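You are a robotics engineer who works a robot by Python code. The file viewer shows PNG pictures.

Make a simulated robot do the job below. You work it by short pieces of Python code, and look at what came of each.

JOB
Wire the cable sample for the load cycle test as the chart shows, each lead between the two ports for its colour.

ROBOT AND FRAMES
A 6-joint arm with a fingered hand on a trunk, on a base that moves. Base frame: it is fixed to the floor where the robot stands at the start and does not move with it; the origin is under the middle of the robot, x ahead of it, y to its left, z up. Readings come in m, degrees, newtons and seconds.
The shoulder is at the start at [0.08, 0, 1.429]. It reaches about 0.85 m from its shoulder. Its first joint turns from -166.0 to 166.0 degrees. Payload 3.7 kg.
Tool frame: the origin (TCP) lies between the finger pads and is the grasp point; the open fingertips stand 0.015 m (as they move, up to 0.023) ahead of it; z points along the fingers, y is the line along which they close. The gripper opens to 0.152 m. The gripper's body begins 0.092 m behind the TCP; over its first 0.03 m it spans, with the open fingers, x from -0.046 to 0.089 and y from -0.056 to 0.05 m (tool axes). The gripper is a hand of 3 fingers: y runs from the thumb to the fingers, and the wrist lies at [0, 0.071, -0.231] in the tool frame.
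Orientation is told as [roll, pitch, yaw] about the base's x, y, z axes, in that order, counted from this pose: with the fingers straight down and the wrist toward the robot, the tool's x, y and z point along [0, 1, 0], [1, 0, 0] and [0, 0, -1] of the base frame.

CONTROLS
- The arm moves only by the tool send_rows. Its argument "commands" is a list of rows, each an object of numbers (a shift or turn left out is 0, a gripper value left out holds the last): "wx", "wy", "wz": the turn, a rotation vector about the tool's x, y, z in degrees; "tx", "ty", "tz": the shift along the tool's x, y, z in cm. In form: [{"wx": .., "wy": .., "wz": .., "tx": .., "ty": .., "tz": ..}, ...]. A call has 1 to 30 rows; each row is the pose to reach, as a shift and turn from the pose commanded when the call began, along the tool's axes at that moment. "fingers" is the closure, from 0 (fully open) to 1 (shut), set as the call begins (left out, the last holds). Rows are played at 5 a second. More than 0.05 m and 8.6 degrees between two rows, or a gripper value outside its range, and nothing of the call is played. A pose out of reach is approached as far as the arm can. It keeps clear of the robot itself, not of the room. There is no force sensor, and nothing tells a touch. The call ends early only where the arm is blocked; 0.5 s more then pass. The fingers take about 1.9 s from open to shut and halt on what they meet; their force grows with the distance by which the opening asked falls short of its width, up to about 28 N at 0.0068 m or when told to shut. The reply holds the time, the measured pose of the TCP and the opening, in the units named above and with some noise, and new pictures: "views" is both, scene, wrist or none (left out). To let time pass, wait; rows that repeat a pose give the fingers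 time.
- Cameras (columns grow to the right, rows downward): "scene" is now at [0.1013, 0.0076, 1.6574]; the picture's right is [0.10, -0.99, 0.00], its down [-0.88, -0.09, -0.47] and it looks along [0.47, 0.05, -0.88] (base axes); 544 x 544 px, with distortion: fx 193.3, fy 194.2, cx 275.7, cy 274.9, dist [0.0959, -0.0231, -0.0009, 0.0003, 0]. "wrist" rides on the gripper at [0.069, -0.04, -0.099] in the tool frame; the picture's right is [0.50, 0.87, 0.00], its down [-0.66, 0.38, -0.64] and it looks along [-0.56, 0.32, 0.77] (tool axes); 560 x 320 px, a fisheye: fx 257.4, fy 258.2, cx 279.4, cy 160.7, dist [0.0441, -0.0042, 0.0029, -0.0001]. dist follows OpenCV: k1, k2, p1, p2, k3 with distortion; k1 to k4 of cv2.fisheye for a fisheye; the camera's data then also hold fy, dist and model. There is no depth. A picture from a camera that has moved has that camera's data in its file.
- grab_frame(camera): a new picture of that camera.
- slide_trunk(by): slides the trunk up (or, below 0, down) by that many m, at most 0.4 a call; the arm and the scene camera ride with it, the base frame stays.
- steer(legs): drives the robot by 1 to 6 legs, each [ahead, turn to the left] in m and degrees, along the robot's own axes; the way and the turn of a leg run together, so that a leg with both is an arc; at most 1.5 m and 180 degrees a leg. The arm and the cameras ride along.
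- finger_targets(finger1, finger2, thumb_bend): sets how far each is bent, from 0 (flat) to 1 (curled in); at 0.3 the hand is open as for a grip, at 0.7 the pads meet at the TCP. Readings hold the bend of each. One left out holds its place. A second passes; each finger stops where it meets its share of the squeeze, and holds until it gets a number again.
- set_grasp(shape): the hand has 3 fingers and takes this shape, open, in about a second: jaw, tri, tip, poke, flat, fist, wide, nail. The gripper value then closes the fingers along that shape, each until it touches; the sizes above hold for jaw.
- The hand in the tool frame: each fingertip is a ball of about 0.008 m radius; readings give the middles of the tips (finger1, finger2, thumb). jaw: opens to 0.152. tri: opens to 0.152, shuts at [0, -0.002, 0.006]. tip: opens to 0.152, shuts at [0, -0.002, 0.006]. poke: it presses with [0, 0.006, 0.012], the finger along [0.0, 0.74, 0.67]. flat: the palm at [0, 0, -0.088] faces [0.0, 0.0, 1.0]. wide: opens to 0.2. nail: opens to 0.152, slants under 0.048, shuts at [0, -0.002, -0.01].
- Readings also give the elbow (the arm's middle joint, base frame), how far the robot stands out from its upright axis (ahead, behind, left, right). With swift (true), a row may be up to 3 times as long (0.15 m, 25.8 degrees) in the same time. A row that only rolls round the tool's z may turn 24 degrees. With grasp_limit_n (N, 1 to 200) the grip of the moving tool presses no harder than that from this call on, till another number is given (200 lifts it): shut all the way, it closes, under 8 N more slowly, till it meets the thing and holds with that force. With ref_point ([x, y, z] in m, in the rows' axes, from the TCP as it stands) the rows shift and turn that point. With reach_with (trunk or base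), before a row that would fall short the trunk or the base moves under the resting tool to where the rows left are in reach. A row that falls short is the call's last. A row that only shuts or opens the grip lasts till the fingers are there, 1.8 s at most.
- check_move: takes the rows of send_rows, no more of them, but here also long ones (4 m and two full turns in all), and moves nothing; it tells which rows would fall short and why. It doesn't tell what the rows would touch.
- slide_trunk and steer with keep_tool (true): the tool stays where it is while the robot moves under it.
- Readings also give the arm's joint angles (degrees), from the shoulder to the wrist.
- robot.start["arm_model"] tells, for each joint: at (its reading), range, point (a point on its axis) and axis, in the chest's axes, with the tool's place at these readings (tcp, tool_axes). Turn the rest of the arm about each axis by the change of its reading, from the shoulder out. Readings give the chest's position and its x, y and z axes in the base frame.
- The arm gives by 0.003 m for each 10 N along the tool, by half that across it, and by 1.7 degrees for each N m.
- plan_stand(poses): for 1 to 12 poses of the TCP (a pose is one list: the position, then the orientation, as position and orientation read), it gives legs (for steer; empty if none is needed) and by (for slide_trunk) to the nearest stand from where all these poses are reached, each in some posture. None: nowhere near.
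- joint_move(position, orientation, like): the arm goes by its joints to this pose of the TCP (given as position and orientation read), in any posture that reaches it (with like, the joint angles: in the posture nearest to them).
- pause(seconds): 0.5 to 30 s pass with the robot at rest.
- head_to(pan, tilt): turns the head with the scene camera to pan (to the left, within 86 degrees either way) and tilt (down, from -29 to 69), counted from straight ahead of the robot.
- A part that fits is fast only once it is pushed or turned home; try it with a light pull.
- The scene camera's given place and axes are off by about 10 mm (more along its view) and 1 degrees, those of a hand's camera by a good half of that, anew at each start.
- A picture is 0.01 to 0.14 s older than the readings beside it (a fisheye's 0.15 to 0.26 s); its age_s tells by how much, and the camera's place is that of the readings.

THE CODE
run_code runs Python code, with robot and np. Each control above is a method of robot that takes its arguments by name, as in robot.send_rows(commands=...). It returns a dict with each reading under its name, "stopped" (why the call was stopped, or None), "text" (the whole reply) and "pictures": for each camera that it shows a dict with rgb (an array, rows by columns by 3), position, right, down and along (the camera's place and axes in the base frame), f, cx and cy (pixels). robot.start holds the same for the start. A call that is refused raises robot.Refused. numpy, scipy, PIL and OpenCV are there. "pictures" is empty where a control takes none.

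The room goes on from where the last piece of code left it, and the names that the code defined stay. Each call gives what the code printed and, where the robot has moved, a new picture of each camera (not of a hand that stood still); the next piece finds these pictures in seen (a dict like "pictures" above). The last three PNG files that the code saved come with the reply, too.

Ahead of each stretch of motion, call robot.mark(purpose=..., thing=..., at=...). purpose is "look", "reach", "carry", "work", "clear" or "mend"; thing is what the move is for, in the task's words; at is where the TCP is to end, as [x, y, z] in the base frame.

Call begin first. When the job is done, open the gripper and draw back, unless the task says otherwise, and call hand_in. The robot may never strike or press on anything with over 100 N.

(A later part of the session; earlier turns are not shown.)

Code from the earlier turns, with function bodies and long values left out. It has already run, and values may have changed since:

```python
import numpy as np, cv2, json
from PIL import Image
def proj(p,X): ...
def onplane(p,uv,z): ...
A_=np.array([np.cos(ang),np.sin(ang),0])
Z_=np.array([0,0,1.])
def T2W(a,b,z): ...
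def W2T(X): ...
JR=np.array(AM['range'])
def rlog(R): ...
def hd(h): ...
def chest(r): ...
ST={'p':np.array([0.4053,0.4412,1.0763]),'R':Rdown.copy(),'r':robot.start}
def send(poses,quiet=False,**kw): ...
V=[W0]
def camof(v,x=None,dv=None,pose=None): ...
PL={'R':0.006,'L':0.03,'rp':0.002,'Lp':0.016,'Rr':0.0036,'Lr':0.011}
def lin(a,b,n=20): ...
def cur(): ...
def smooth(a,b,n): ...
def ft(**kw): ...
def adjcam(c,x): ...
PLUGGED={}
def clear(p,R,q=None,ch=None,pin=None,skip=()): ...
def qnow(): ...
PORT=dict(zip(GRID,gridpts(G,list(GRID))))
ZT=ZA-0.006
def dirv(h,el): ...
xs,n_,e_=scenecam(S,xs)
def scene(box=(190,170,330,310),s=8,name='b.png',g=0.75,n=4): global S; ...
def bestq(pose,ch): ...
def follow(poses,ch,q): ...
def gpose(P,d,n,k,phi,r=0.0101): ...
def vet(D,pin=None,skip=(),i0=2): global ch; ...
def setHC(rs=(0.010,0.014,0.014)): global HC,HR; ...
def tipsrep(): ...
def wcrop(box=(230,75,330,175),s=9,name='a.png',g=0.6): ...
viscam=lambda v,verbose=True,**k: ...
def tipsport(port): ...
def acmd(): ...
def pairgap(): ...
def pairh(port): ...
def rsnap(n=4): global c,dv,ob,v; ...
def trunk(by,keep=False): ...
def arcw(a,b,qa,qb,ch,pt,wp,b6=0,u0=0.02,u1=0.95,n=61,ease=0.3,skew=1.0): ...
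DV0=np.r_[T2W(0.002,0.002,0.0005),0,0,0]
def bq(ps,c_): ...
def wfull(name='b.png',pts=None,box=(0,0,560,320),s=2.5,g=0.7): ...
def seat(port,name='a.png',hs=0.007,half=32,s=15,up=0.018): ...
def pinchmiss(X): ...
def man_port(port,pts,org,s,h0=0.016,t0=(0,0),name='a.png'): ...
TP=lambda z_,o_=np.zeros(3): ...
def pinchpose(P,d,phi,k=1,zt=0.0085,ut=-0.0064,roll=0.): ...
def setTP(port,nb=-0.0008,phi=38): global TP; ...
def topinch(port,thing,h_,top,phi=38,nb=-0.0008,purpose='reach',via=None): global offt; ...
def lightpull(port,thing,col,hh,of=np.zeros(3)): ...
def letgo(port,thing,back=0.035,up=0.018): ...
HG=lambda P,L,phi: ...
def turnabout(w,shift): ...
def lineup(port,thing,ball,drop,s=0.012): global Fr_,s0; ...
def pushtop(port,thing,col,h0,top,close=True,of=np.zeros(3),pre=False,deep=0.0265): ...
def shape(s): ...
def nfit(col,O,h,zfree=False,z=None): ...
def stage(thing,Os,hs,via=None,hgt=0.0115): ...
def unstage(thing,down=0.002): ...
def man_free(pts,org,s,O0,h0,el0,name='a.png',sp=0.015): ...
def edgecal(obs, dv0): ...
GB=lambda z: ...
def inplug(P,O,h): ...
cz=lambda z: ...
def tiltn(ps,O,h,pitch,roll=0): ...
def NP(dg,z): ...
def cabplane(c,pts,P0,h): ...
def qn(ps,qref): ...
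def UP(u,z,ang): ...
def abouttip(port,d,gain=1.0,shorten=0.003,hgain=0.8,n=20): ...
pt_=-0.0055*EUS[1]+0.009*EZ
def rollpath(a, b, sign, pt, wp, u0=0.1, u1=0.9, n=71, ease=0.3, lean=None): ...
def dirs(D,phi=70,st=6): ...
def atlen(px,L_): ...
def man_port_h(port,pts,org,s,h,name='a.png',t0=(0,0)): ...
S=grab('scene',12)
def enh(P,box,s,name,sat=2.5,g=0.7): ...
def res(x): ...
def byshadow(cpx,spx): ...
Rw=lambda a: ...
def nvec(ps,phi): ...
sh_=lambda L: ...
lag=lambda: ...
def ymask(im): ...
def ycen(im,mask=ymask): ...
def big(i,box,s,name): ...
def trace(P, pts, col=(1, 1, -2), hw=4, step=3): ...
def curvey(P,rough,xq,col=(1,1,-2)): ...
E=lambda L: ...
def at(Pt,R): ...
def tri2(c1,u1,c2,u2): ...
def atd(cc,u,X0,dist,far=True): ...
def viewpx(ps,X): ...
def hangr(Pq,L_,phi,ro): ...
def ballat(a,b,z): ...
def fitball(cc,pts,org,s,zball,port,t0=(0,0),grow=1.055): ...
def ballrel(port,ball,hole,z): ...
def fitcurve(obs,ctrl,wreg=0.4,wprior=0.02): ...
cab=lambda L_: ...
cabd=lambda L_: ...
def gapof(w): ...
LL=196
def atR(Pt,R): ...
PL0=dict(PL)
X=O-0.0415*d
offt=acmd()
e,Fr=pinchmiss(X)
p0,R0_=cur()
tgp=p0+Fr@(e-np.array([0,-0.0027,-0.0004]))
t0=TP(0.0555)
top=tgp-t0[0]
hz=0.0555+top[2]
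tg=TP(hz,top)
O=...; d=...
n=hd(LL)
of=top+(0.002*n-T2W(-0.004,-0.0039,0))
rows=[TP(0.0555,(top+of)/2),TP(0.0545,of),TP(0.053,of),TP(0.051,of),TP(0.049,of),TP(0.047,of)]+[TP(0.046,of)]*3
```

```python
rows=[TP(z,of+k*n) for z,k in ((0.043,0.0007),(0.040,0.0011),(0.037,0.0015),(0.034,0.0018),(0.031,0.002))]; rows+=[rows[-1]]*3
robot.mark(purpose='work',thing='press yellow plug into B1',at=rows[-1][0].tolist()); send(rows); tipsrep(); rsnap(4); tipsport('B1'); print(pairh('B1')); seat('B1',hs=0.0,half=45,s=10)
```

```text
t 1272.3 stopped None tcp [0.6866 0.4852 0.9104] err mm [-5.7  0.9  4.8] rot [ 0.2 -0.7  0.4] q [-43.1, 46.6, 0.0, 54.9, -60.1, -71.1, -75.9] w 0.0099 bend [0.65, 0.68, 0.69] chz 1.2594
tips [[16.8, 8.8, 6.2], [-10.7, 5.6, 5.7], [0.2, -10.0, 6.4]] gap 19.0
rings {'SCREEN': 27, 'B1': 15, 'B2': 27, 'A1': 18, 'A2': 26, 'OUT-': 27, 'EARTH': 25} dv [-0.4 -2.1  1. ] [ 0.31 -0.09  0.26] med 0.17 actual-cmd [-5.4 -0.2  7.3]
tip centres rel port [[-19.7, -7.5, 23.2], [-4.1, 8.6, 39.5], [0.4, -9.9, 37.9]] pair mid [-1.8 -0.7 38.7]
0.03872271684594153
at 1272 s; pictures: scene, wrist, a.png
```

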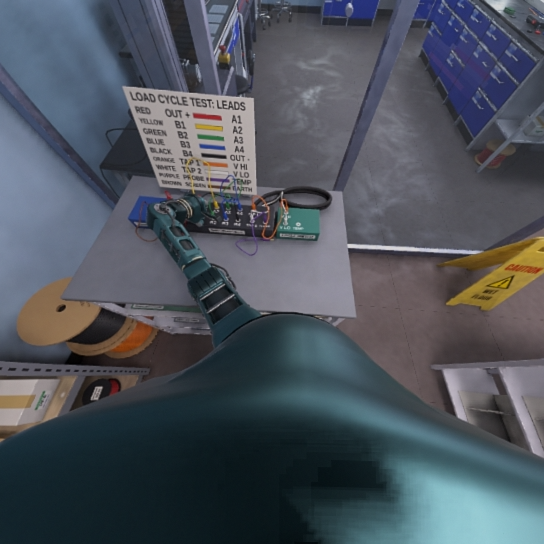

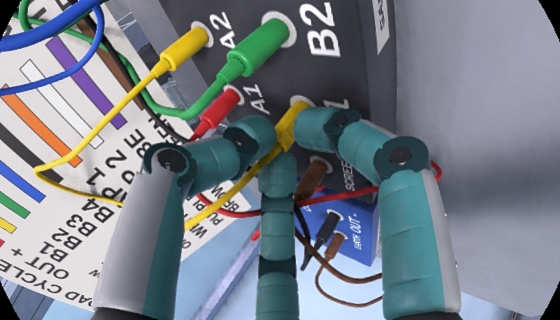

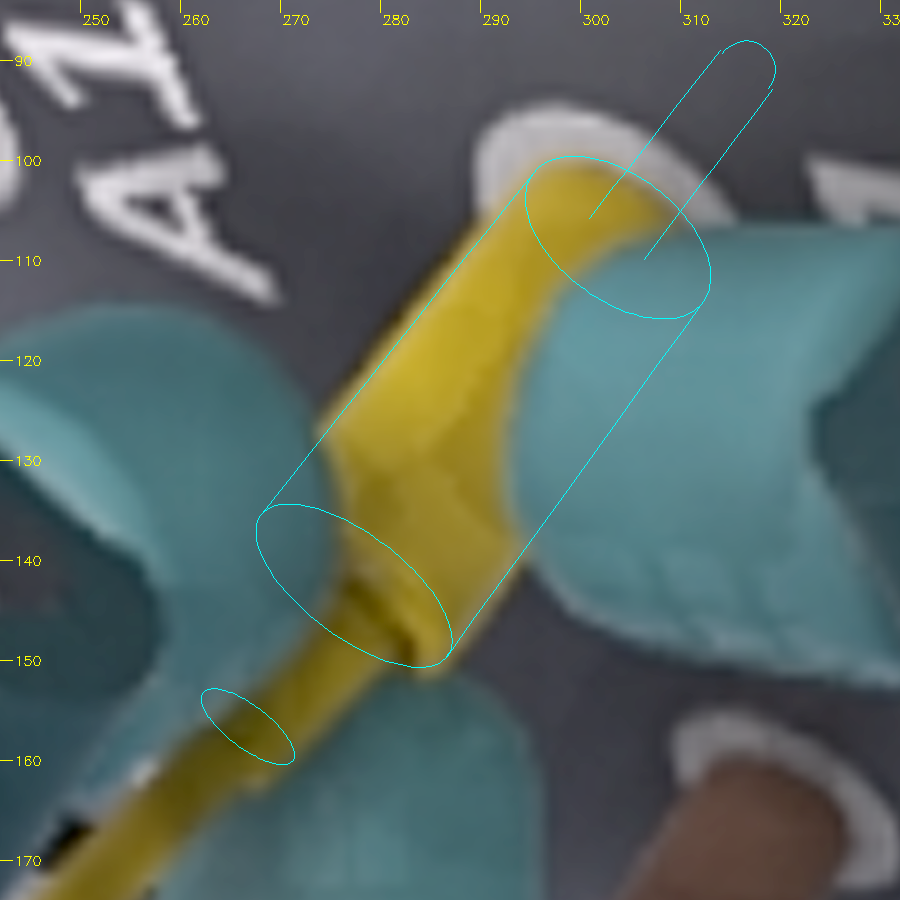

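```python
rows=[TP(0.029,of+0.0024*n),TP(0.027,of+0.0028*n)]; rows+=[rows[-1]]*3
robot.mark(purpose='work',thing='press yellow plug home in B1',at=rows[-1][0].tolist()); send(rows); tipsrep(); rsnap(4); tipsport('B1'); hh=pairh('B1'); print(hh); seat('B1',hs=0.0,half=45,s=10)
```

```text
t 1273.6 stopped None tcp [0.6868 0.4854 0.9112] err mm [-4.6  1.3  9.6] rot [ 0.5 -1.3  0.3] q [-43.2, 46.3, 0.0, 55.1, -60.4, -71.0, -75.5] w 0.01 bend [0.65, 0.68, 0.7] chz 1.2607
tips [[16.8, 8.8, 6.2], [-10.9, 5.9, 7.7], [-0.4, -8.8, 7.4]] gap 18.1
rings {'SCREEN': 27, 'B1': 15, 'B2': 27, 'A1': 18, 'A2': 26, 'OUT-': 27, 'EARTH': 23} dv [ 0.3 -1.2  0.1] [ 0.26 -0.    0.11] med 0.16 actual-cmd [-5.1  0.  11.2]
tip centres rel port [[-20.0, -7.4, 22.9], [-3.5, 9.3, 38.0], [0.1, -8.4, 37.0]] pair mid [-1.7  0.5 37.5]
0.03748589179574158
at 1274 s; pictures: scene, wrist, a.png
```

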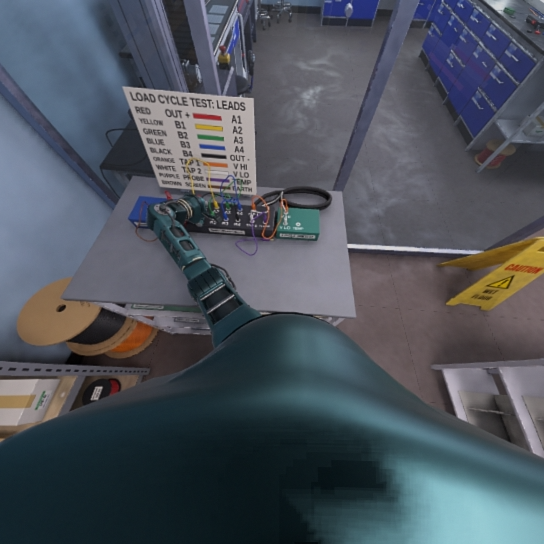

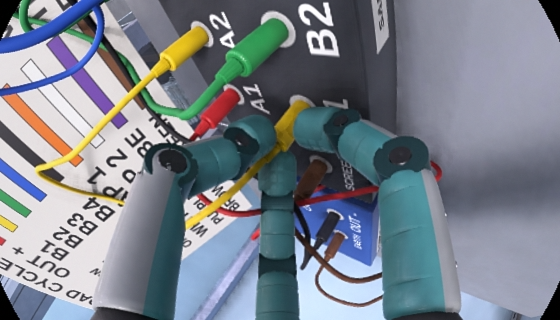

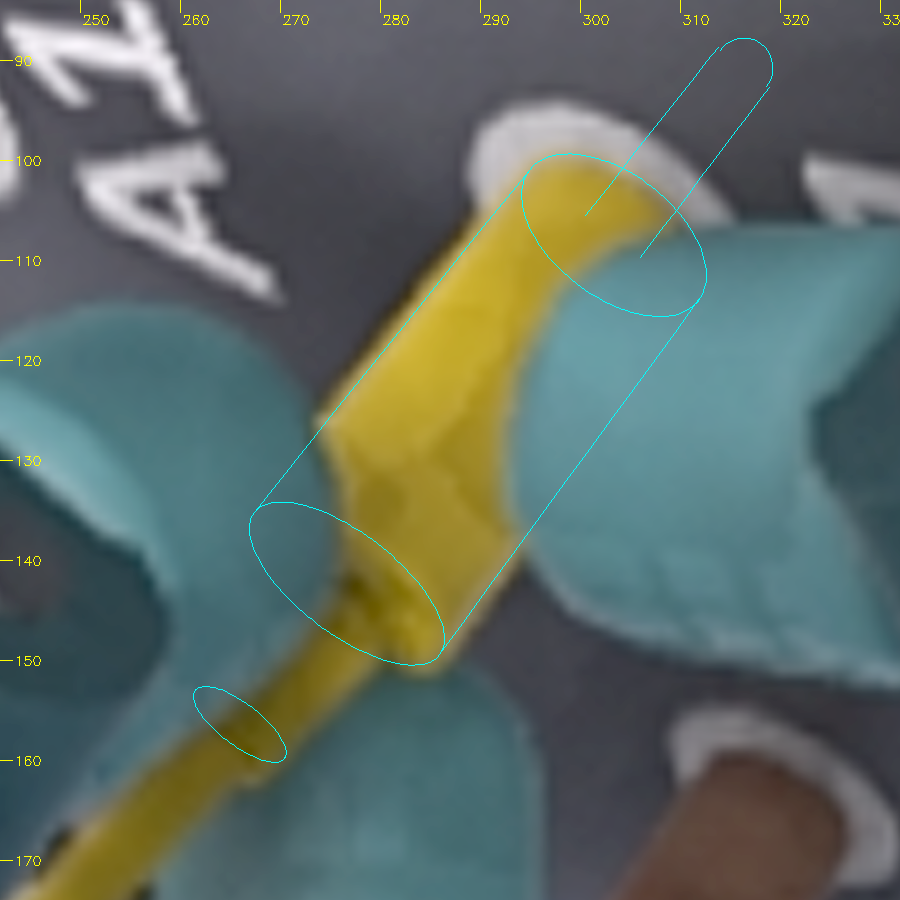

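```python
lightpull('B1','yellow plug in B1','yellow',hh+0.001,of+0.001*n); print(PLUGGED)
```

```text
t 1274.6 stopped None tcp [0.6867 0.4852 0.9128] err mm [-6.5  0.6 -2.3] rot [ 0.  -0.1  0.4] q [-43.0, 46.6, 0.0, 55.8, -59.5, -71.9, -77.3] w 0.0098 bend [0.65, 0.68, 0.7] chz 1.2597
tips [[16.8, 8.8, 6.2], [-10.9, 5.9, 7.7], [0.0, -8.9, 7.8]] gap 18.4
rings {'SCREEN': 26, 'B1': 16, 'B2': 27, 'A1': 17, 'A2': 26, 'OUT-': 27, 'EARTH': 27} dv [-0.1 -1.9  0.4] [ 0.19 -0.    0.22] med 0.17 actual-cmd [-6.7 -0.8 -0.4]
tip centres rel port [[-20.2, -7.8, 25.1], [-3.4, 9.0, 39.6], [0.3, -8.9, 38.3]] pair mid [-1.5  0.  39. ]
rose by 0.5
{'OUT+': 'red', 'A1': 'red', 'SCREEN': 'brown', 'OUT-': 'black', 'EARTH': 'brown', 'A3': 'green', 'B2': 'green', 'B4': 'black', 'VLO': 'white', 'TAP1': 'orange', 'VHI': 'orange', 'TAP2': 'white', 'PROBE': 'purple', 'A4': 'blue', 'B3': 'blue', 'A2': 'yellow', 'B1': 'yellow'}
at 1275 s; pictures: scene, wrist, a.png
```

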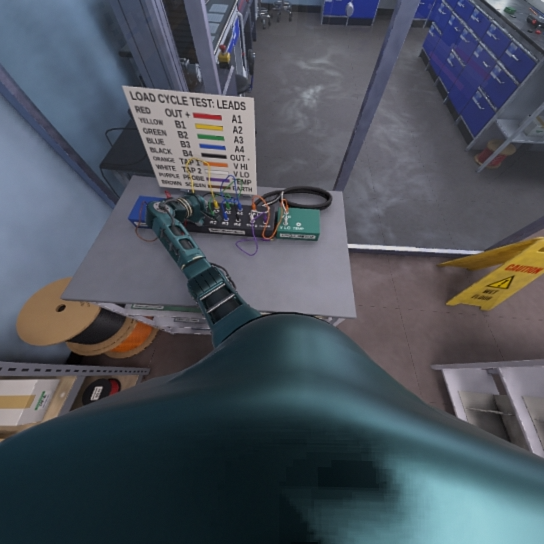

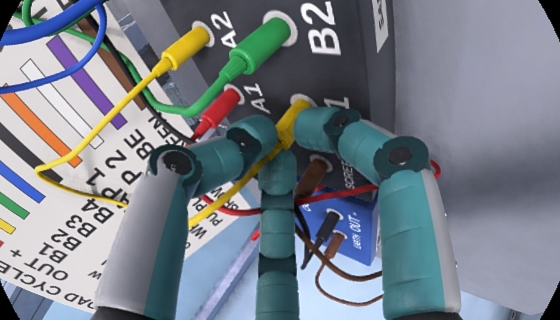

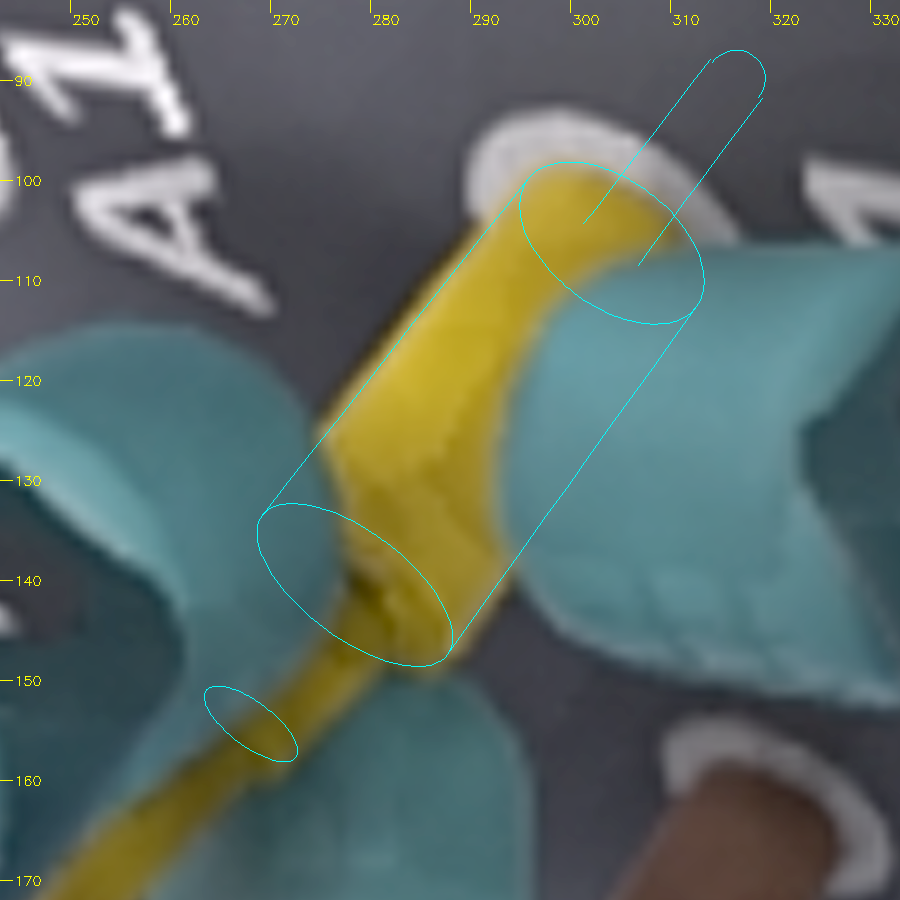

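```python
scene((225,180,330,265),11,'b.png',0.75,8); Sc=adjcam(S,xs); enh(S,(240,205,290,260),18,'a.png')
```

```text
at 1275 s; pictures: b.png, a.png
```

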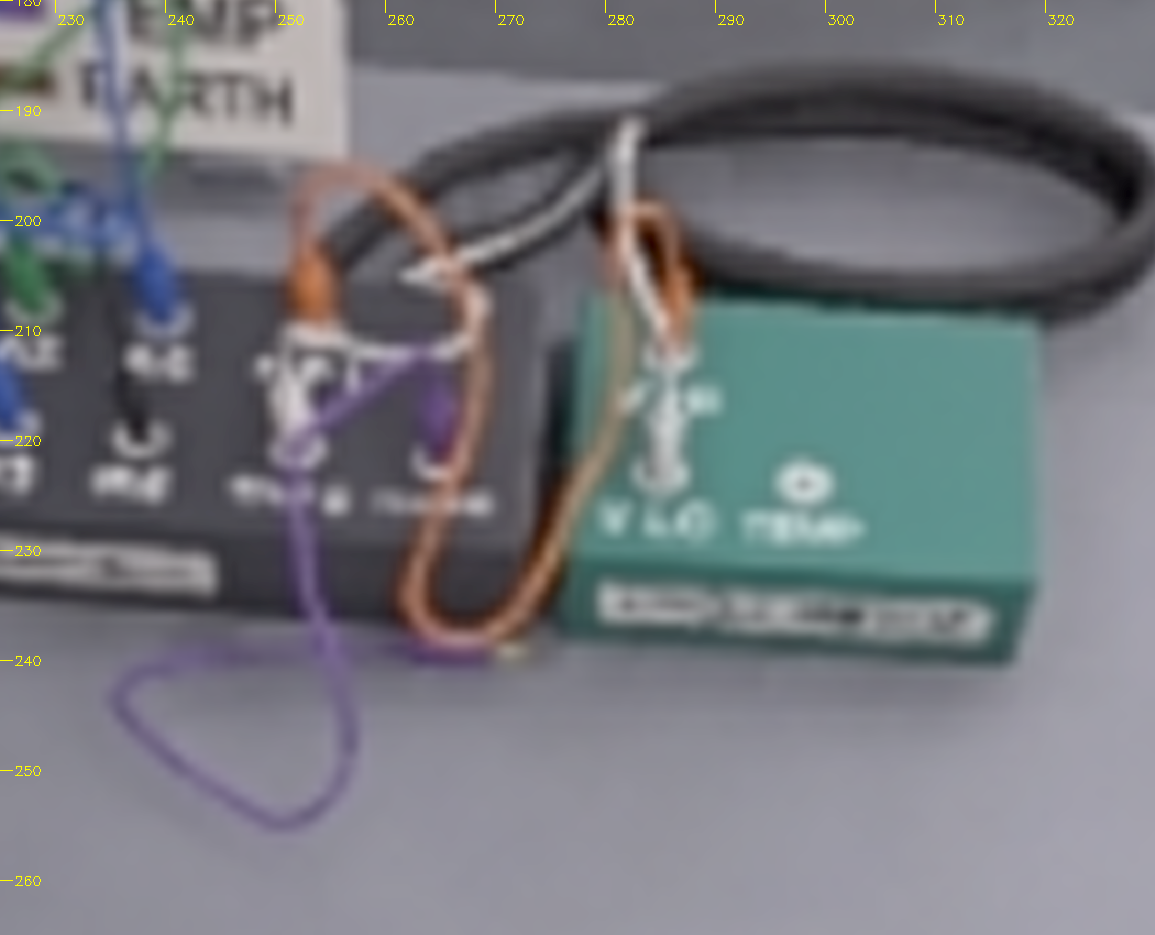

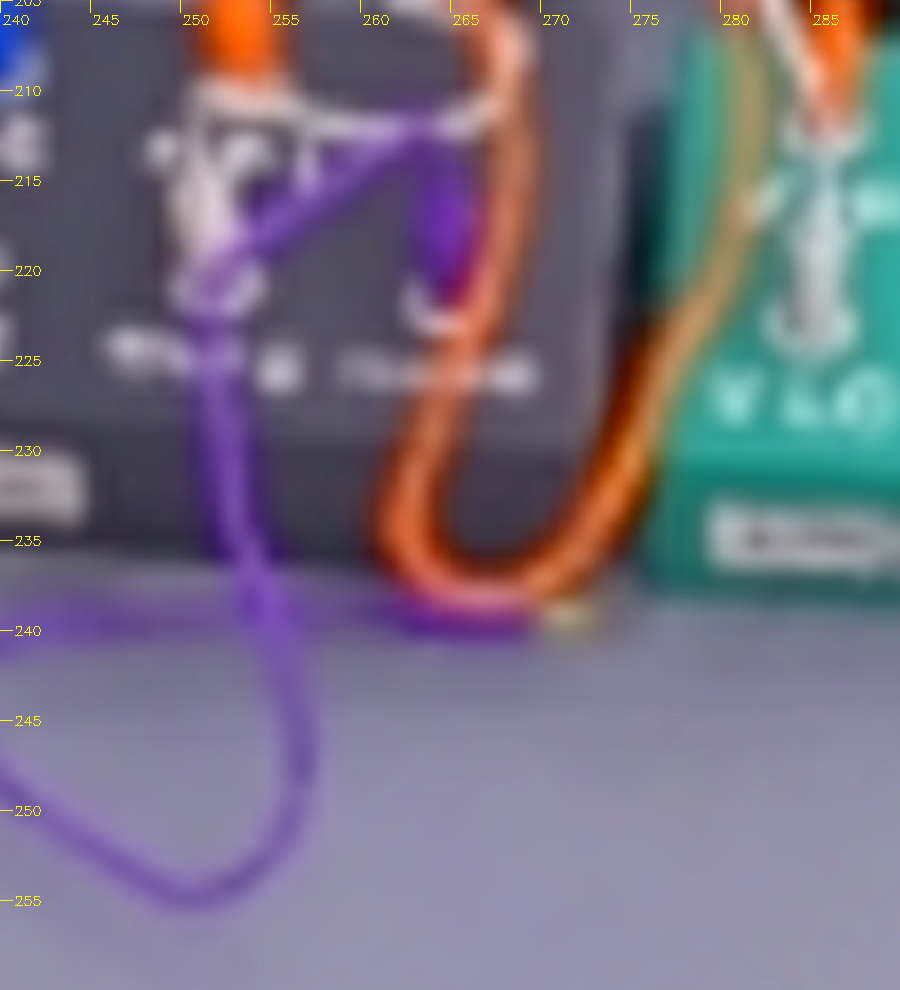

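```python
pp=np.array([(262,239),(255,239),(248,239),(242,239.5),(237.5,241.5),(236,243.5),(238,246),(243,250),(248,254),(251,254.8),(255,252.5),(256.8,248),(256,243),(254,237),(252.3,230),(251.8,222),(255,217.5),(260,213.5),(263,212)])
Pt=onplane(Sc,pp,ZT+0.002); print(W2T(Pt).round(3)); print('len',np.r_[0,np.cumsum(np.linalg.norm(np.diff(Pt,axis=0),axis=1))].round(3))
print('pin tip',W2T(onplane(Sc,np.array([(273,239.)]),ZT+0.006)).round(3),'ports',{k:W2T(PORT[k]).round(3).tolist() for k in('PROBE','TAP2','TAP1','VLO','VHI','TEMP')})
print(proj(Sc,np.array([PORT['TEMP'],PORT['PROBE'],PORT['VLO']])).round(1))
for i in range(len(V)-30,len(V)):
    cc=camof(V[i],dv=DV0); u=proj(cc,Pt[:12]); ok=((u[:,0]>0)&(u[:,0]<560)&(u[:,1]>0)&(u[:,1]<320)&((Pt[:12]-cc['position'])@cc['along']>0)).sum()
    print(i,round(V[i]['r']['time'],1) if 'time' in V[i]['r'] else '',ok,W2T(cc['position']).round(3),u[5].round())
```

```text
[[0.647 0.232 0.822]
 [0.644 0.262 0.822]
 [0.641 0.292 0.822]
 [0.636 0.317 0.822]
 [0.623 0.334 0.822]
 [0.612 0.339 0.822]
 [0.601 0.328 0.822]
 [0.583 0.304 0.822]
 [0.565 0.281 0.822]
 [0.562 0.268 0.822]
 [0.575 0.253 0.822]
 [0.598 0.248 0.822]
 [0.624 0.255 0.822]
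 [0.654 0.267 0.822]
 [0.692 0.28  0.822]
 [0.737 0.288 0.822]
 [0.764 0.277 0.822]
 [0.791 0.257 0.822]
 [0.802 0.244 0.822]]
len [0.    0.03  0.061 0.086 0.108 0.12  0.135 0.165 0.195 0.208 0.228 0.252 0.278 0.311 0.35  0.396 0.426 0.459 0.476]
pin tip [[0.649 0.184 0.826]] ports {'PROBE': [0.7, 0.223, 0.873], 'TAP2': [0.699, 0.278, 0.873], 'TAP1': [0.759, 0.279, 0.873], 'VLO': [0.701, 0.138, 0.873], 'VHI': [0.761, 0.139, 0.873], 'TEMP': [0.702, 0.083, 0.873]}
[[298.1 223.6]
 [264.9 221.4]
 [285.  222.8]]
455 1224.9 0 [0.691 0.34  0.975] [625. -45.]
456 1227.8 0 [0.691 0.34  0.962] [642. -37.]
457 1228.9 0 [0.692 0.339 0.965] [635. -38.]
458 1231.7 0 [0.685 0.336 1.023] [580. -58.]
459 1233.8 0 [0.688 0.353 1.033] [408. -41.]
460 1236.3 0 [0.706 0.379 1.02 ] [444. -28.]
461 1237.5 0 [0.705 0.378 1.01 ] [449. -27.]
462 1238.2 0 [0.705 0.379 1.009] [449. -27.]
463 1239.3 0 [0.705 0.379 1.008] [449. -27.]
464 1240.2 0 [0.705 0.379 1.008] [449. -27.]
465 1241.9 0 [0.704 0.377 1.01 ] [447. -26.]
466 1242.8 0 [0.704 0.377 1.01 ] [447. -25.]
467 1244.6 0 [0.704 0.377 1.01 ] [447. -26.]
468 1246.3 0 [0.702 0.377 1.011] [443. -28.]
469 1247.2 0 [0.702 0.377 1.012] [443. -28.]
470 1248.8 0 [0.703 0.376 1.015] [442. -27.]
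471 1249.5 0 [0.704 0.375 1.015] [441. -25.]
472 1250.4 0 [0.704 0.375 1.015] [441. -25.]
473 1255.5 0 [0.597 0.386 1.071] [ 546. -145.]
474 1255.5 0 [0.597 0.386 1.071] [ 546. -145.]
475 1255.5 0 [0.597 0.386 1.071] [ 546. -145.]
476 1258.0 0 [0.598 0.392 1.056] [ 545. -159.]
477 1262.3 0 [0.603 0.4   1.041] [ 552. -177.]
478 1265.0 0 [0.62  0.393 1.006] [ 466. -192.]
479 1266.7 0 [0.62  0.394 0.981] [ 466. -207.]
480 1268.0 0 [0.62  0.394 0.981] [ 465. -208.]
481 1270.3 0 [0.623 0.397 0.974] [ 473. -220.]
482 1272.3 0 [0.621 0.396 0.961] [ 471. -232.]
483 1273.6 0 [0.62  0.395 0.961] [ 471. -231.]
484 1274.6 0 [0.621 0.396 0.964] [ 468. -226.]
at 1275 s; pictures: none, as the robot has not moved
```

```python
for i in range(len(V)-85,len(V)-30):
    cc=camof(V[i],dv=DV0); u=proj(cc,Pt[:12]); ok=((u[:,0]>0)&(u[:,0]<560)&(u[:,1]>0)&(u[:,1]<320)&((Pt[:12]-cc['position'])@cc['along']>0)).sum()
    if ok>3: print(i,round(V[i]['r']['time'],1) if 'time' in V[i]['r'] else '',ok,W2T(cc['position']).round(3),u[5].round())
```

```text
400 1102.3 4 [0.699 0.235 0.964] [543. 135.]
401 1106.0 4 [0.598 0.223 1.086] [417.  25.]
402 1108.7 5 [0.489 0.331 0.949] [212.  33.]
403 1110.4 5 [0.523 0.328 0.934] [212.  34.]
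404 1112.0 5 [0.525 0.327 0.934] [215.  33.]
424 1157.8 9 [0.644 0.358 0.997] [275.  42.]
425 1159.3 12 [0.637 0.369 0.961] [239.  78.]
426 1160.6 11 [0.636 0.368 0.946] [244.  81.]
427 1161.1 11 [0.637 0.367 0.948] [241.  81.]
428 1161.8 11 [0.636 0.365 0.948] [238.  80.]
429 1162.7 11 [0.636 0.365 0.948] [238.  80.]
430 1163.6 11 [0.636 0.367 0.947] [242.  80.]
431 1164.5 11 [0.636 0.367 0.947] [241.  80.]
432 1168.6 4 [0.603 0.465 1.056] [386. -23.]
at 1275 s; pictures: none, as the robot has not moved
```

```python
def ovl(i,pts,name,box=(0,0,560,320),s=2.5,g=0.7):
    cc=viscam(V[i])[0]; im=(255*(V[i]['rgb']/255.)**g).astype(np.uint8)[box[1]:box[3],box[0]:box[2]].copy(); im=cv2.resize(im,None,fx=s,fy=s,interpolation=cv2.INTER_CUBIC)
    for u in proj(cc,np.array(pts)): cv2.drawMarker(im,tuple(int(z) for z in (u-box[:2]+0.5)*s),(255,0,255),cv2.MARKER_CROSS,10,1)
    Image.fromarray(im).save(name); return cc
c431=ovl(431,Pt[:14],'a.png'); c424=ovl(424,Pt[:14],'b.png')
```

```text
no ports
no ports
at 1275 s; pictures: a.png, b.png
```

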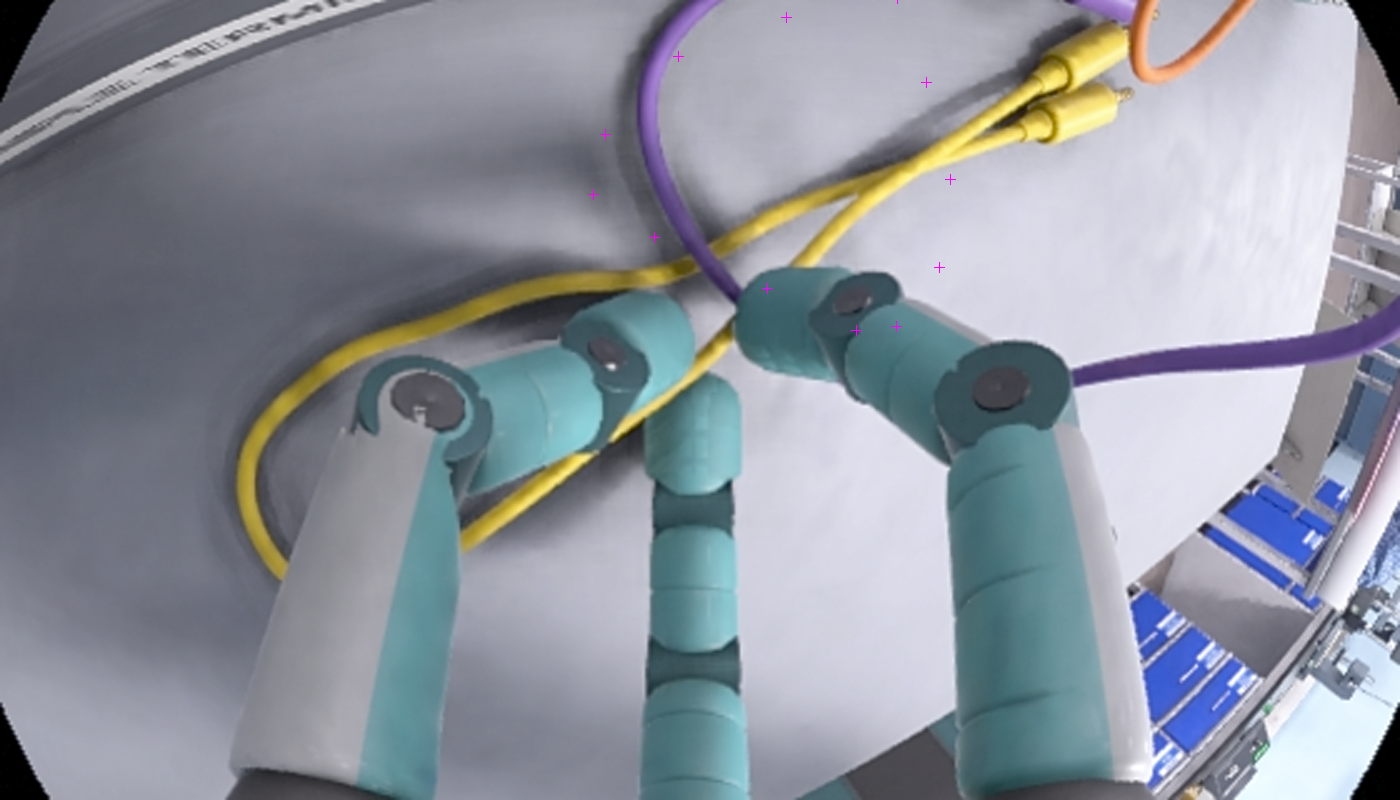

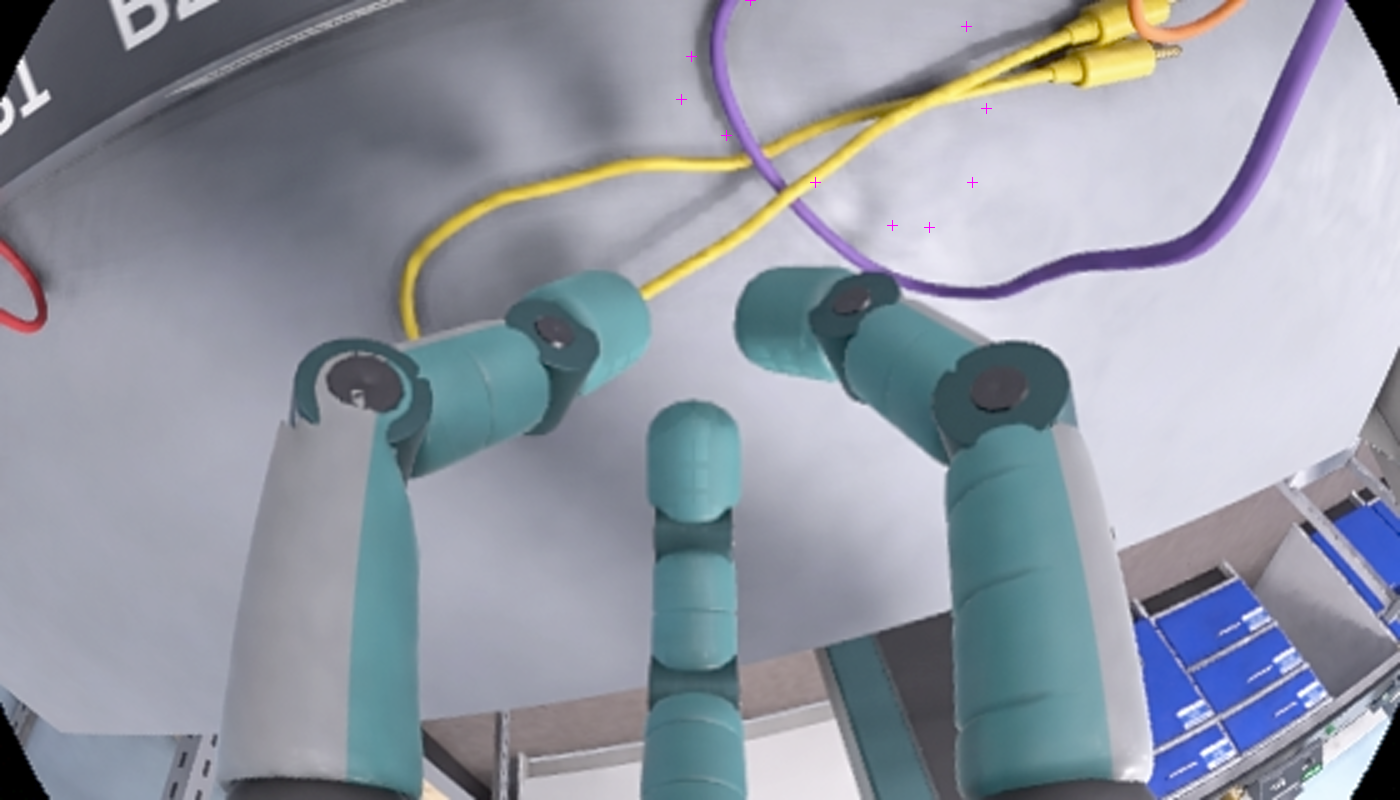

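```python
print(pt_)
setHC((0.018,0.018,0.018)); ch=chest(ST['r'])
for P_,h_ in (((0.612,0.336,0.836),10),((0.60,0.327,0.836),40),((0.585,0.308,0.84),50),((0.572,0.29,0.845),55)):
    for ph in (64,72,80):
        ps=pinchpose(T2W(*P_),dirv(h_,-8),ph,zt=0.0086); print(P_,h_,ph,clear(*ps))
```

```text
[-0.0048 -0.0027  0.009 ]
(0.612, 0.336, 0.836) 10 64 {'table': (5, 6), 'box': (-9, 2), 'chart': (161, 4), 'plugs': (29, 4)}
(0.612, 0.336, 0.836) 10 72 {'table': (6, 6), 'box': (-10, 2), 'chart': (143, 21), 'plugs': (21, 4)}
(0.612, 0.336, 0.836) 10 80 {'table': (6, 6), 'box': (-10, 2), 'chart': (109, 21), 'plugs': (15, 4)}
(0.6, 0.327, 0.836) 40 64 {'table': (5, 6), 'box': (11, 3), 'chart': (152, 21), 'plugs': (51, 4)}
(0.6, 0.327, 0.836) 40 72 {'table': (6, 6), 'box': (6, 3), 'chart': (126, 21), 'plugs': (47, 4)}
(0.6, 0.327, 0.836) 40 80 {'table': (6, 6), 'box': (1, 4), 'chart': (100, 21), 'plugs': (43, 4)}
(0.585, 0.308, 0.84) 50 64 {'table': (9, 6), 'box': (31, 2), 'chart': (157, 21), 'plugs': (69, 4)}
(0.585, 0.308, 0.84) 50 72 {'table': (10, 6), 'box': (26, 3), 'chart': (133, 21), 'plugs': (65, 4)}
(0.585, 0.308, 0.84) 50 80 {'table': (10, 6), 'box': (21, 4), 'chart': (111, 21), 'plugs': (61, 4)}
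(0.572, 0.29, 0.845) 55 64 {'table': (14, 6), 'box': (47, 2), 'chart': (166, 21), 'plugs': (86, 4)}
(0.572, 0.29, 0.845) 55 72 {'table': (15, 6), 'box': (43, 3), 'chart': (143, 21), 'plugs': (81, 4)}
(0.572, 0.29, 0.845) 55 80 {'table': (15, 6), 'box': (38, 4), 'chart': (123, 21), 'plugs': (77, 4)}
at 1275 s; pictures: none, as the robot has not moved
```

```python
p0,R0_=cur(); a0=(p0-0.0025*Z_,R0_); a1=(p0+0.035*hd(LL-8)+0.022*Z_,R0_)
Pq=T2W(0.592,0.315,0.84); hov=pinchpose(Pq+0.075*Z_-0.01*A_,dirv(45,-8),66,zt=0.0086); qb,m=bestq(hov,ch); print(qb.round(),m)
qa=follow([a1],ch,qnow())[-1]; print(qa.round(),W2T(a1[0]+a1[1]@pt_).round(3))
D=arcw(a1,hov,qa,qb,ch,pt_,[(0.62,0.44,0.96),(0.585,0.375,0.965)],b6=0,u0=0.08); vet(D)
print(viewpx(hov,Pt[:14])[0].round(), viewpx(hov,np.array([T2W(0.649,0.184,0.826)]))[0])
```

```text
[ -14.   46.    0.   76.   40. -139.   51.] -24.02210714785076
[-45.  42.   0.  69. -58. -79. -85.] [0.668 0.482 0.933]
q end [ -14.   46.    0.   76.   40. -139.   51.] margin -27.0 min|q6| 79.0 {'table': (84, 6, 60), 'box': (39, 0, 2), 'chart': (142, 14, 2), 'plugs': (31, 12, 2)}
[[291. 184.]
 [296. 159.]
 [301. 131.]
 [304. 105.]
 [296.  84.]
 [285.  77.]
 [269.  86.]
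 [242. 110.]
 [218. 133.]
 [213. 146.]
 [225. 161.]
 [248. 167.]
 [275. 163.]
 [307. 155.]] [[282.3241 219.7556]]
at 1275 s; pictures: none, as the robot has not moved
```

```python
print(JR)
def chz(dz,dxy=np.zeros(3)):
    return (ch[0]+dz*Z_+dxy,)+tuple(ch[1:])
print(ch)
for h_ in (30,45,60):
  for ph in (56,66,76,86):
    ps=pinchpose(Pq,dirv(h_,-8),ph,zt=0.0086); print(h_,ph,np.degrees(np.arccos(-ps[1][2,2])).round(),[bq(ps,chz(dz)) for dz in (-0.1,0,0.1,0.2)])
```

```text
[[-164.  164.]
 [ -66.  124.]
 [   0.    0.]
 [   2.  147.]
 [-164.  164.]
 [-115.   55.]
 [-172.  172.]]
(array([0.0913, 0.1052, 1.2597]), array([[ 0.8781,  0.4784, -0.0001],
       [-0.4784,  0.8781,  0.    ],
       [ 0.0001,  0.0001,  1.    ]]))
30 56 26.0 [(-16, [93, -131, 66]), (-4, [84, -119, 52]), (12, [67, -103, 39]), (25, [27, -77, 22])]
30 66 16.0 [(-20, [80, -135, 69]), (-7, [71, -122, 55]), (10, [52, -105, 43]), None]
30 76 6.0 [(-21, [65, -136, 69]), (-8, [53, -123, 56]), None, None]
30 86 4.0 [(-18, [42, -133, 66]), None, None, None]
45 56 26.0 [(-22, [86, -137, 50]), (-10, [76, -125, 36]), (7, [58, -108, 23]), None]
45 66 16.0 [(-25, [74, -140, 52]), (-12, [64, -127, 39]), (7, [41, -108, 26]), None]
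45 76 6.0 [(-26, [59, -141, 52]), (-11, [46, -126, 39]), None, None]
45 86 4.0 [(-21, [33, -136, 47]), None, None, None]
60 56 26.0 [(-28, [78, -143, 32]), (-14, [68, -129, 18]), (5, [46, -110, 6]), None]
60 66 16.0 [(-30, [68, -145, 32]), (-16, [57, -131, 20]), (10, [25, -105, 9]), None]
60 76 6.0 [(-30, [53, -145, 31]), (-13, [38, -128, 22]), None, None]
60 86 4.0 [(-22, [26, -137, 28]), None, None, None]
at 1275 s; pictures: none, as the robot has not moved
```

```python
DZ=(0.08,0.11,0.14,0.17,0.2)
for ph in (40,48,56,64):
    ps=pinchpose(Pq,dirv(45,-8),ph,zt=0.0086); print('pinch',ph,clear(*ps)['table'],[bq(ps,chz(dz)) for dz in DZ])
    ps=pinchpose(Pq+0.06*Z_,dirv(45,-8),ph,zt=0.0086); print('  hover',ph,[bq(ps,chz(dz)) for dz in DZ])
for L_ in (150,170,190,210,250,270):
    ps=hangr(PORT['TEMP']+0.19*Z_,L_,54,-6); print('hang',L_,[bq(ps,chz(dz)) for dz in (0,)+DZ])
    ps=gpose(PORT['TEMP']+0.03*Z_,-Z_,hd(L_),1,38,0.0105); print('  press',L_,clear(*ps),[bq(ps,chz(dz)) for dz in (0,)+DZ])
```

```text
pinch 40 (8, 6) [(11, [74, -104, 16]), (16, [67, -99, 12]), (22, [59, -93, 7]), (29, [48, -86, 2]), (28, [30, -77, -5])]
  hover 40 [(1, [85, -114, 24]), (6, [80, -109, 20]), (11, [74, -104, 16]), (16, [67, -99, 12]), (22, [59, -93, 7])]
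pinch 48 (8, 6) [(6, [70, -109, 21]), (12, [63, -103, 18]), (18, [54, -97, 13]), (26, [42, -89, 8]), None]
  hover 48 [(-3, [80, -118, 29]), (1, [76, -114, 25]), (6, [70, -109, 21]), (12, [63, -103, 18]), (18, [54, -97, 13])]
pinch 56 (9, 6) [(3, [63, -112, 26]), (9, [55, -106, 22]), (16, [45, -99, 18]), (26, [29, -89, 12]), None]
  hover 56 [(-7, [74, -122, 33]), (-2, [69, -117, 29]), (3, [63, -112, 26]), (9, [55, -106, 22]), (16, [45, -99, 18])]
pinch 64 (9, 6) [(2, [52, -113, 29]), (9, [42, -106, 25]), (20, [25, -95, 19]), None, None]
  hover 64 [(-9, [64, -124, 36]), (-4, [59, -119, 32]), (2, [52, -113, 29]), (9, [42, -106, 25]), (20, [25, -95, 19])]
hang 150 [(27, [95, -88, -93]), (29, [88, -86, -80]), (31, [84, -84, -74]), (32, [79, -83, -68]), (33, [74, -82, -62]), (34, [68, -81, -56])]
  press 150 {'table': (58, 0), 'box': (5, 0), 'chart': (170, 10), 'plugs': (18, 8)} [(25, [79, -90, -80]), (32, [66, -83, -66]), (35, [58, -80, -59]), (38, [49, -77, -52]), (33, [35, -73, -42]), None]
hang 170 [(36, [111, -75, -108]), (43, [104, -67, -94]), (46, [101, -64, -89]), (51, [96, -61, -83]), (56, [91, -59, -76]), (58, [86, -57, -70])]
  press 170 {'table': (58, 0), 'box': (5, 0), 'chart': (180, 10), 'plugs': (12, 8)} [(41, [94, -74, -98]), (51, [82, -64, -85]), (54, [76, -61, -79]), (58, [69, -57, -72]), (58, [60, -54, -64]), (47, [49, -50, -54])]
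hang 190 [(29, [118, -65, -125]), (36, [111, -51, -117]), (40, [107, -46, -113]), (44, [103, -41, -108]), (49, [98, -36, -102]), (54, [93, -31, -94])]
  press 190 {'table': (58, 0), 'box': (5, 0), 'chart': (192, 8), 'plugs': (12, 8)} [(47, [100, -61, -121]), (59, [88, -47, -112]), (65, [82, -41, -107]), (72, [75, -36, -100]), (66, [68, -31, -92]), (56, [58, -26, -79])]
hang 210 [(26, [115, -61, -146]), (22, [108, -46, -150]), (20, [104, -40, -152]), (17, [100, -35, -155]), (13, [95, -29, -159]), (9, [89, 23, 16])]
  press 210 {'table': (58, 0), 'box': (5, 0), 'chart': (202, 8), 'plugs': (18, 8)} [(22, [97, -55, -150]), (20, [85, -40, -152]), (19, [79, -33, -153]), (17, [72, -27, -155]), (13, [64, -20, -159]), (6, [54, 12, 12])]
hang 250 [(2, [78, -72, 170]), (15, [71, -67, 157]), (21, [66, -66, 151]), (27, [61, -64, 145]), (34, [54, -63, 138]), (43, [45, -62, 129])]
  press 250 {'table': (58, 0), 'box': (5, 0), 'chart': (209, 14), 'plugs': (34, 6)} [(15, [65, -68, 157]), (32, [48, -59, 140]), (35, [37, -55, 130]), None, None, None]
hang 270 [(28, [39, -84, 144]), None, None, None, None, None]
  press 270 {'table': (58, 0), 'box': (5, 0), 'chart': (198, 14), 'plugs': (40, 6)} [None, None, None, None, None, None]
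at 1275 s; pictures: none, as the robot has not moved
```

```python
print([bq(a1,chz(dz)) for dz in (0,0.08,0.12,0.16)])
PP=np.vstack([Pt[:12],[T2W(0.649,0.184,0.826)],[PORT['PROBE']+0.04*Z_]])
for P_,h_,ph in (((0.58,0.37,0.93),110,54),((0.58,0.36,0.93),90,50),((0.58,0.35,0.94),75,45),((0.575,0.33,0.94),60,45)):
    ps=pinchpose(T2W(*P_),dirv(h_,-8),ph,zt=0.0086); u,cc=viewpx(ps,PP); print(P_,h_,ph,[bq(ps,chz(dz)) for dz in (0,0.08,0.12,0.16)],'cam',W2T(cc['position']).round(3)); print(u.round().astype(int).tolist())
```

```text
[(36, [69, -79, -85]), (44, [56, -71, -71]), (43, [45, -66, -61]), (20, [22, -61, -44])]
(0.58, 0.37, 0.93) 110 54 [(-22, [40, -137, -37]), None, None, None] cam [0.517 0.339 1.043]
[[117, 224], [141, 211], [167, 197], [188, 182], [200, 164], [201, 153], [186, 146], [153, 138], [120, 131], [106, 134], [97, 154], [105, 178], [80, 244], [138, 334]]
(0.58, 0.36, 0.93) 90 50 [(-28, [61, -143, -9]), (-15, [50, -130, -17]), (-6, [40, -121, -21]), None] cam [0.51  0.345 1.042]
[[165, 247], [183, 227], [202, 206], [217, 185], [223, 165], [219, 154], [203, 153], [170, 158], [137, 163], [125, 171], [125, 191], [140, 210], [139, 277], [218, 339]]
(0.58, 0.35, 0.94) 75 45 [(-26, [77, -141, 14]), (-16, [68, -131, 2]), (-9, [62, -124, -3]), (-2, [53, -117, -8])] cam [0.506 0.344 1.051]
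[[198, 246], [209, 223], [221, 199], [230, 176], [230, 156], [224, 147], [209, 150], [180, 163], [151, 176], [141, 187], [146, 206], [165, 219], [180, 281], [268, 318]]
(0.575, 0.33, 0.94) 60 45 [(-24, [90, -139, 33]), (-14, [83, -129, 20]), (-8, [77, -123, 14]), (-2, [70, -117, 9])] cam [0.502 0.343 1.051]
[[237, 224], [243, 199], [250, 173], [254, 149], [250, 130], [242, 122], [228, 129], [203, 148], [178, 167], [171, 179], [180, 196], [201, 204], [228, 260], [318, 278]]
at 1275 s; pictures: none, as the robot has not moved
```

```python
p0,R0_=cur(); a0=(p0-0.0025*Z_,R0_); a1=(p0+0.05*hd(LL-4)+0.035*Z_,R0_); print([bq(a1,chz(dz)) for dz in (0,0.17)])
robot.mark(purpose='clear',thing='yellow plug seated in B1',at=a1[0].tolist()); send([a0],quiet=True); send([a0,a0]+smooth(a0,a1,4)+[a1],fingers=0.865)
rsnap(4); seat('B1',hs=0.0,half=32,s=14); wfull('b.png')
```

```text
[(33, [76, -82, -89]), (37, [39, -64, -54])]
t 1276.6 stopped None tcp [0.6396 0.4738 0.9483] err mm [-4.7 -0.3 -1.8] rot [ 0.  -0.1  0.4] q [-45.8, 39.6, 0.0, 77.7, -57.7, -81.8, -89.0] w 0.021 bend [0.65, 0.65, 0.64] chz 1.2598
rings {'SCREEN': 10, 'B1': 25, 'B2': 26, 'A1': 25, 'A2': 25, 'OUT-': 27, 'EARTH': 27} dv [ 1.5 -1.9 -1.7] [ 0.34 -0.02  0.15] med 0.14 actual-cmd [-3.4 -1.3 -1.7]
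at 1277 s; pictures: scene, wrist, a.png, b.png
```

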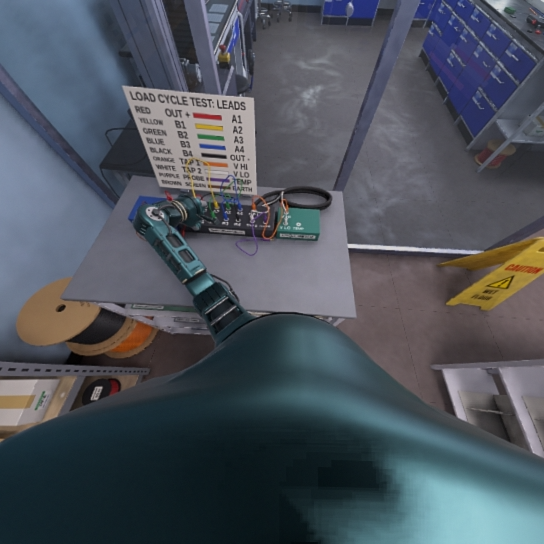

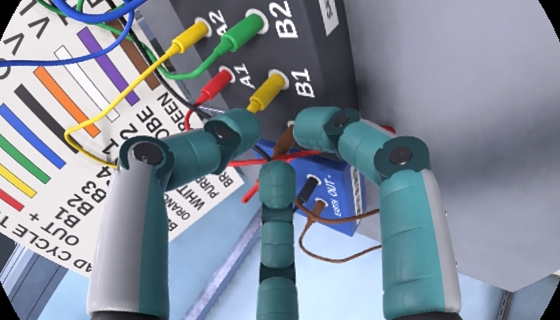

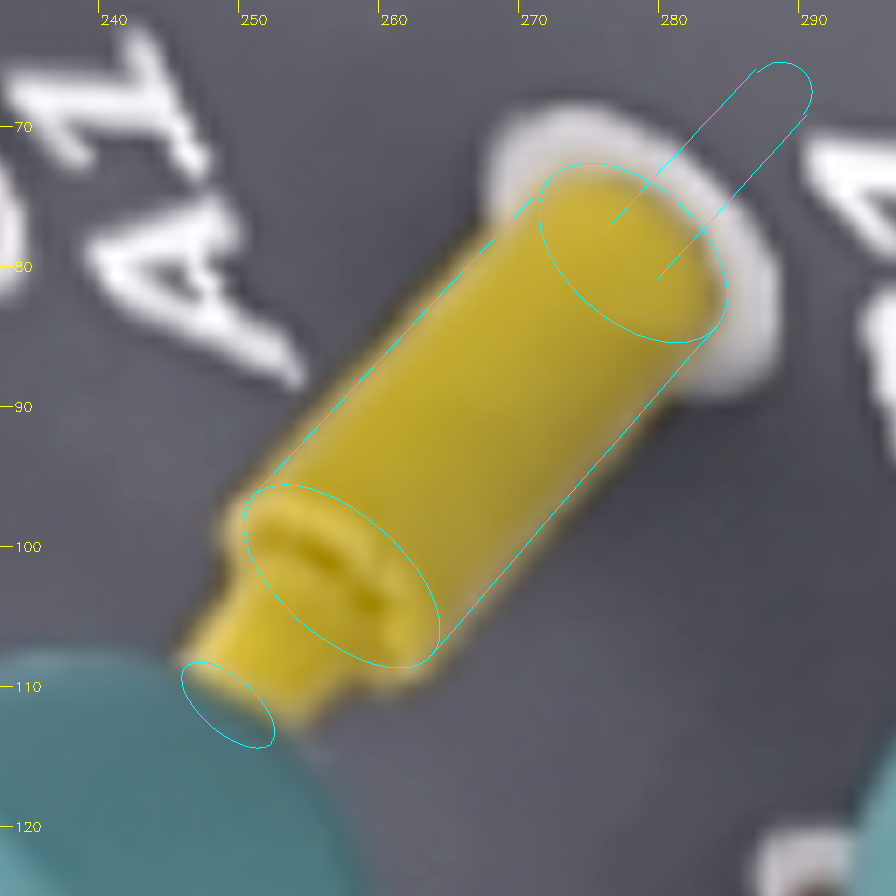

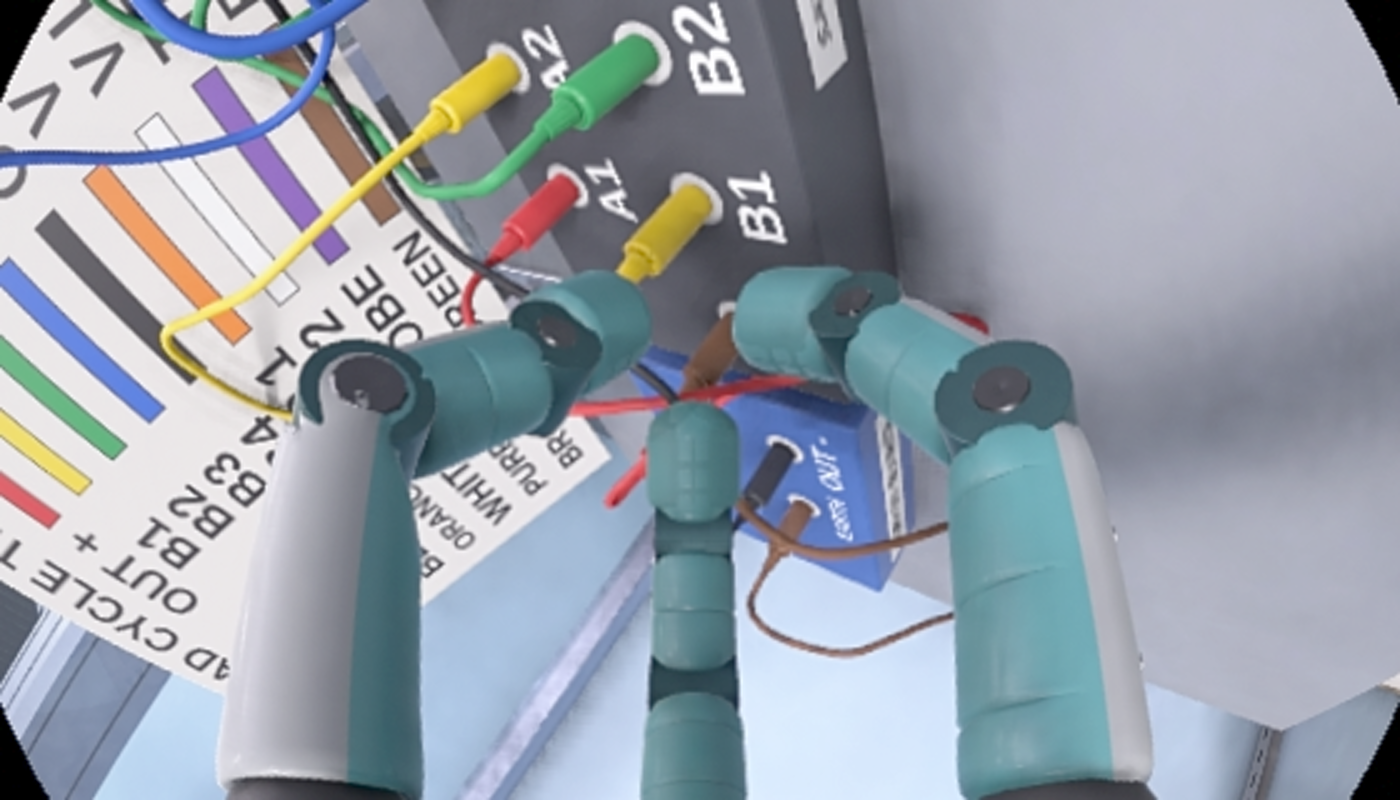

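```python
iB1=len(V)-1
hov=pinchpose(Pq+0.075*Z_-0.008*A_,dirv(45,-8),48,zt=0.0086)
robot.mark(purpose='reach',thing='purple lead',at=hov[0].tolist()); trunk(0.17,True); ch=chest(ST['r'])
qa=qnow(); qb,m=bestq(hov,ch); print(qa,qb.round(),m)
D=arcw(cur(),hov,qa,qb,ch,pt_,[(0.60,0.43,0.965),(0.58,0.365,0.96)],b6=0,u0=0.03); vet(D)
scene((225,190,330,275),11,'b.png',0.75,6); Sc=adjcam(S,xs); print(proj(Sc,np.array([PORT['TEMP'],PORT['PROBE'],PORT['VLO']])).round(1))
```

```text
t 1279.7 stopped None tcp [0.64   0.4746 0.9478] err mm [-4.3  0.5 -2.3] rot [ 0.  -0.1  0.4] q [-45.8, 38.9, 0.0, 41.4, -68.1, -64.4, -54.7] w 0.021 bend [0.65, 0.65, 0.64] chz 1.4295
[-45.8  38.9   0.   41.4 -68.1 -64.4 -54.7] [  -9.   27.    0.   69.   35. -107.   20.] 8.07066894717704
q end [  -9.   27.    0.   69.   35. -107.   20.] margin 2.2 min|q6| 64.0 {'table': (83, 12, 60), 'box': (54, 0, 2), 'chart': (157, 14, 2), 'plugs': (46, 12, 2)}
[[293.8 247.4]
 [266.  245.5]
 [282.9 246.7]]
at 1280 s; pictures: scene, wrist, b.png
```

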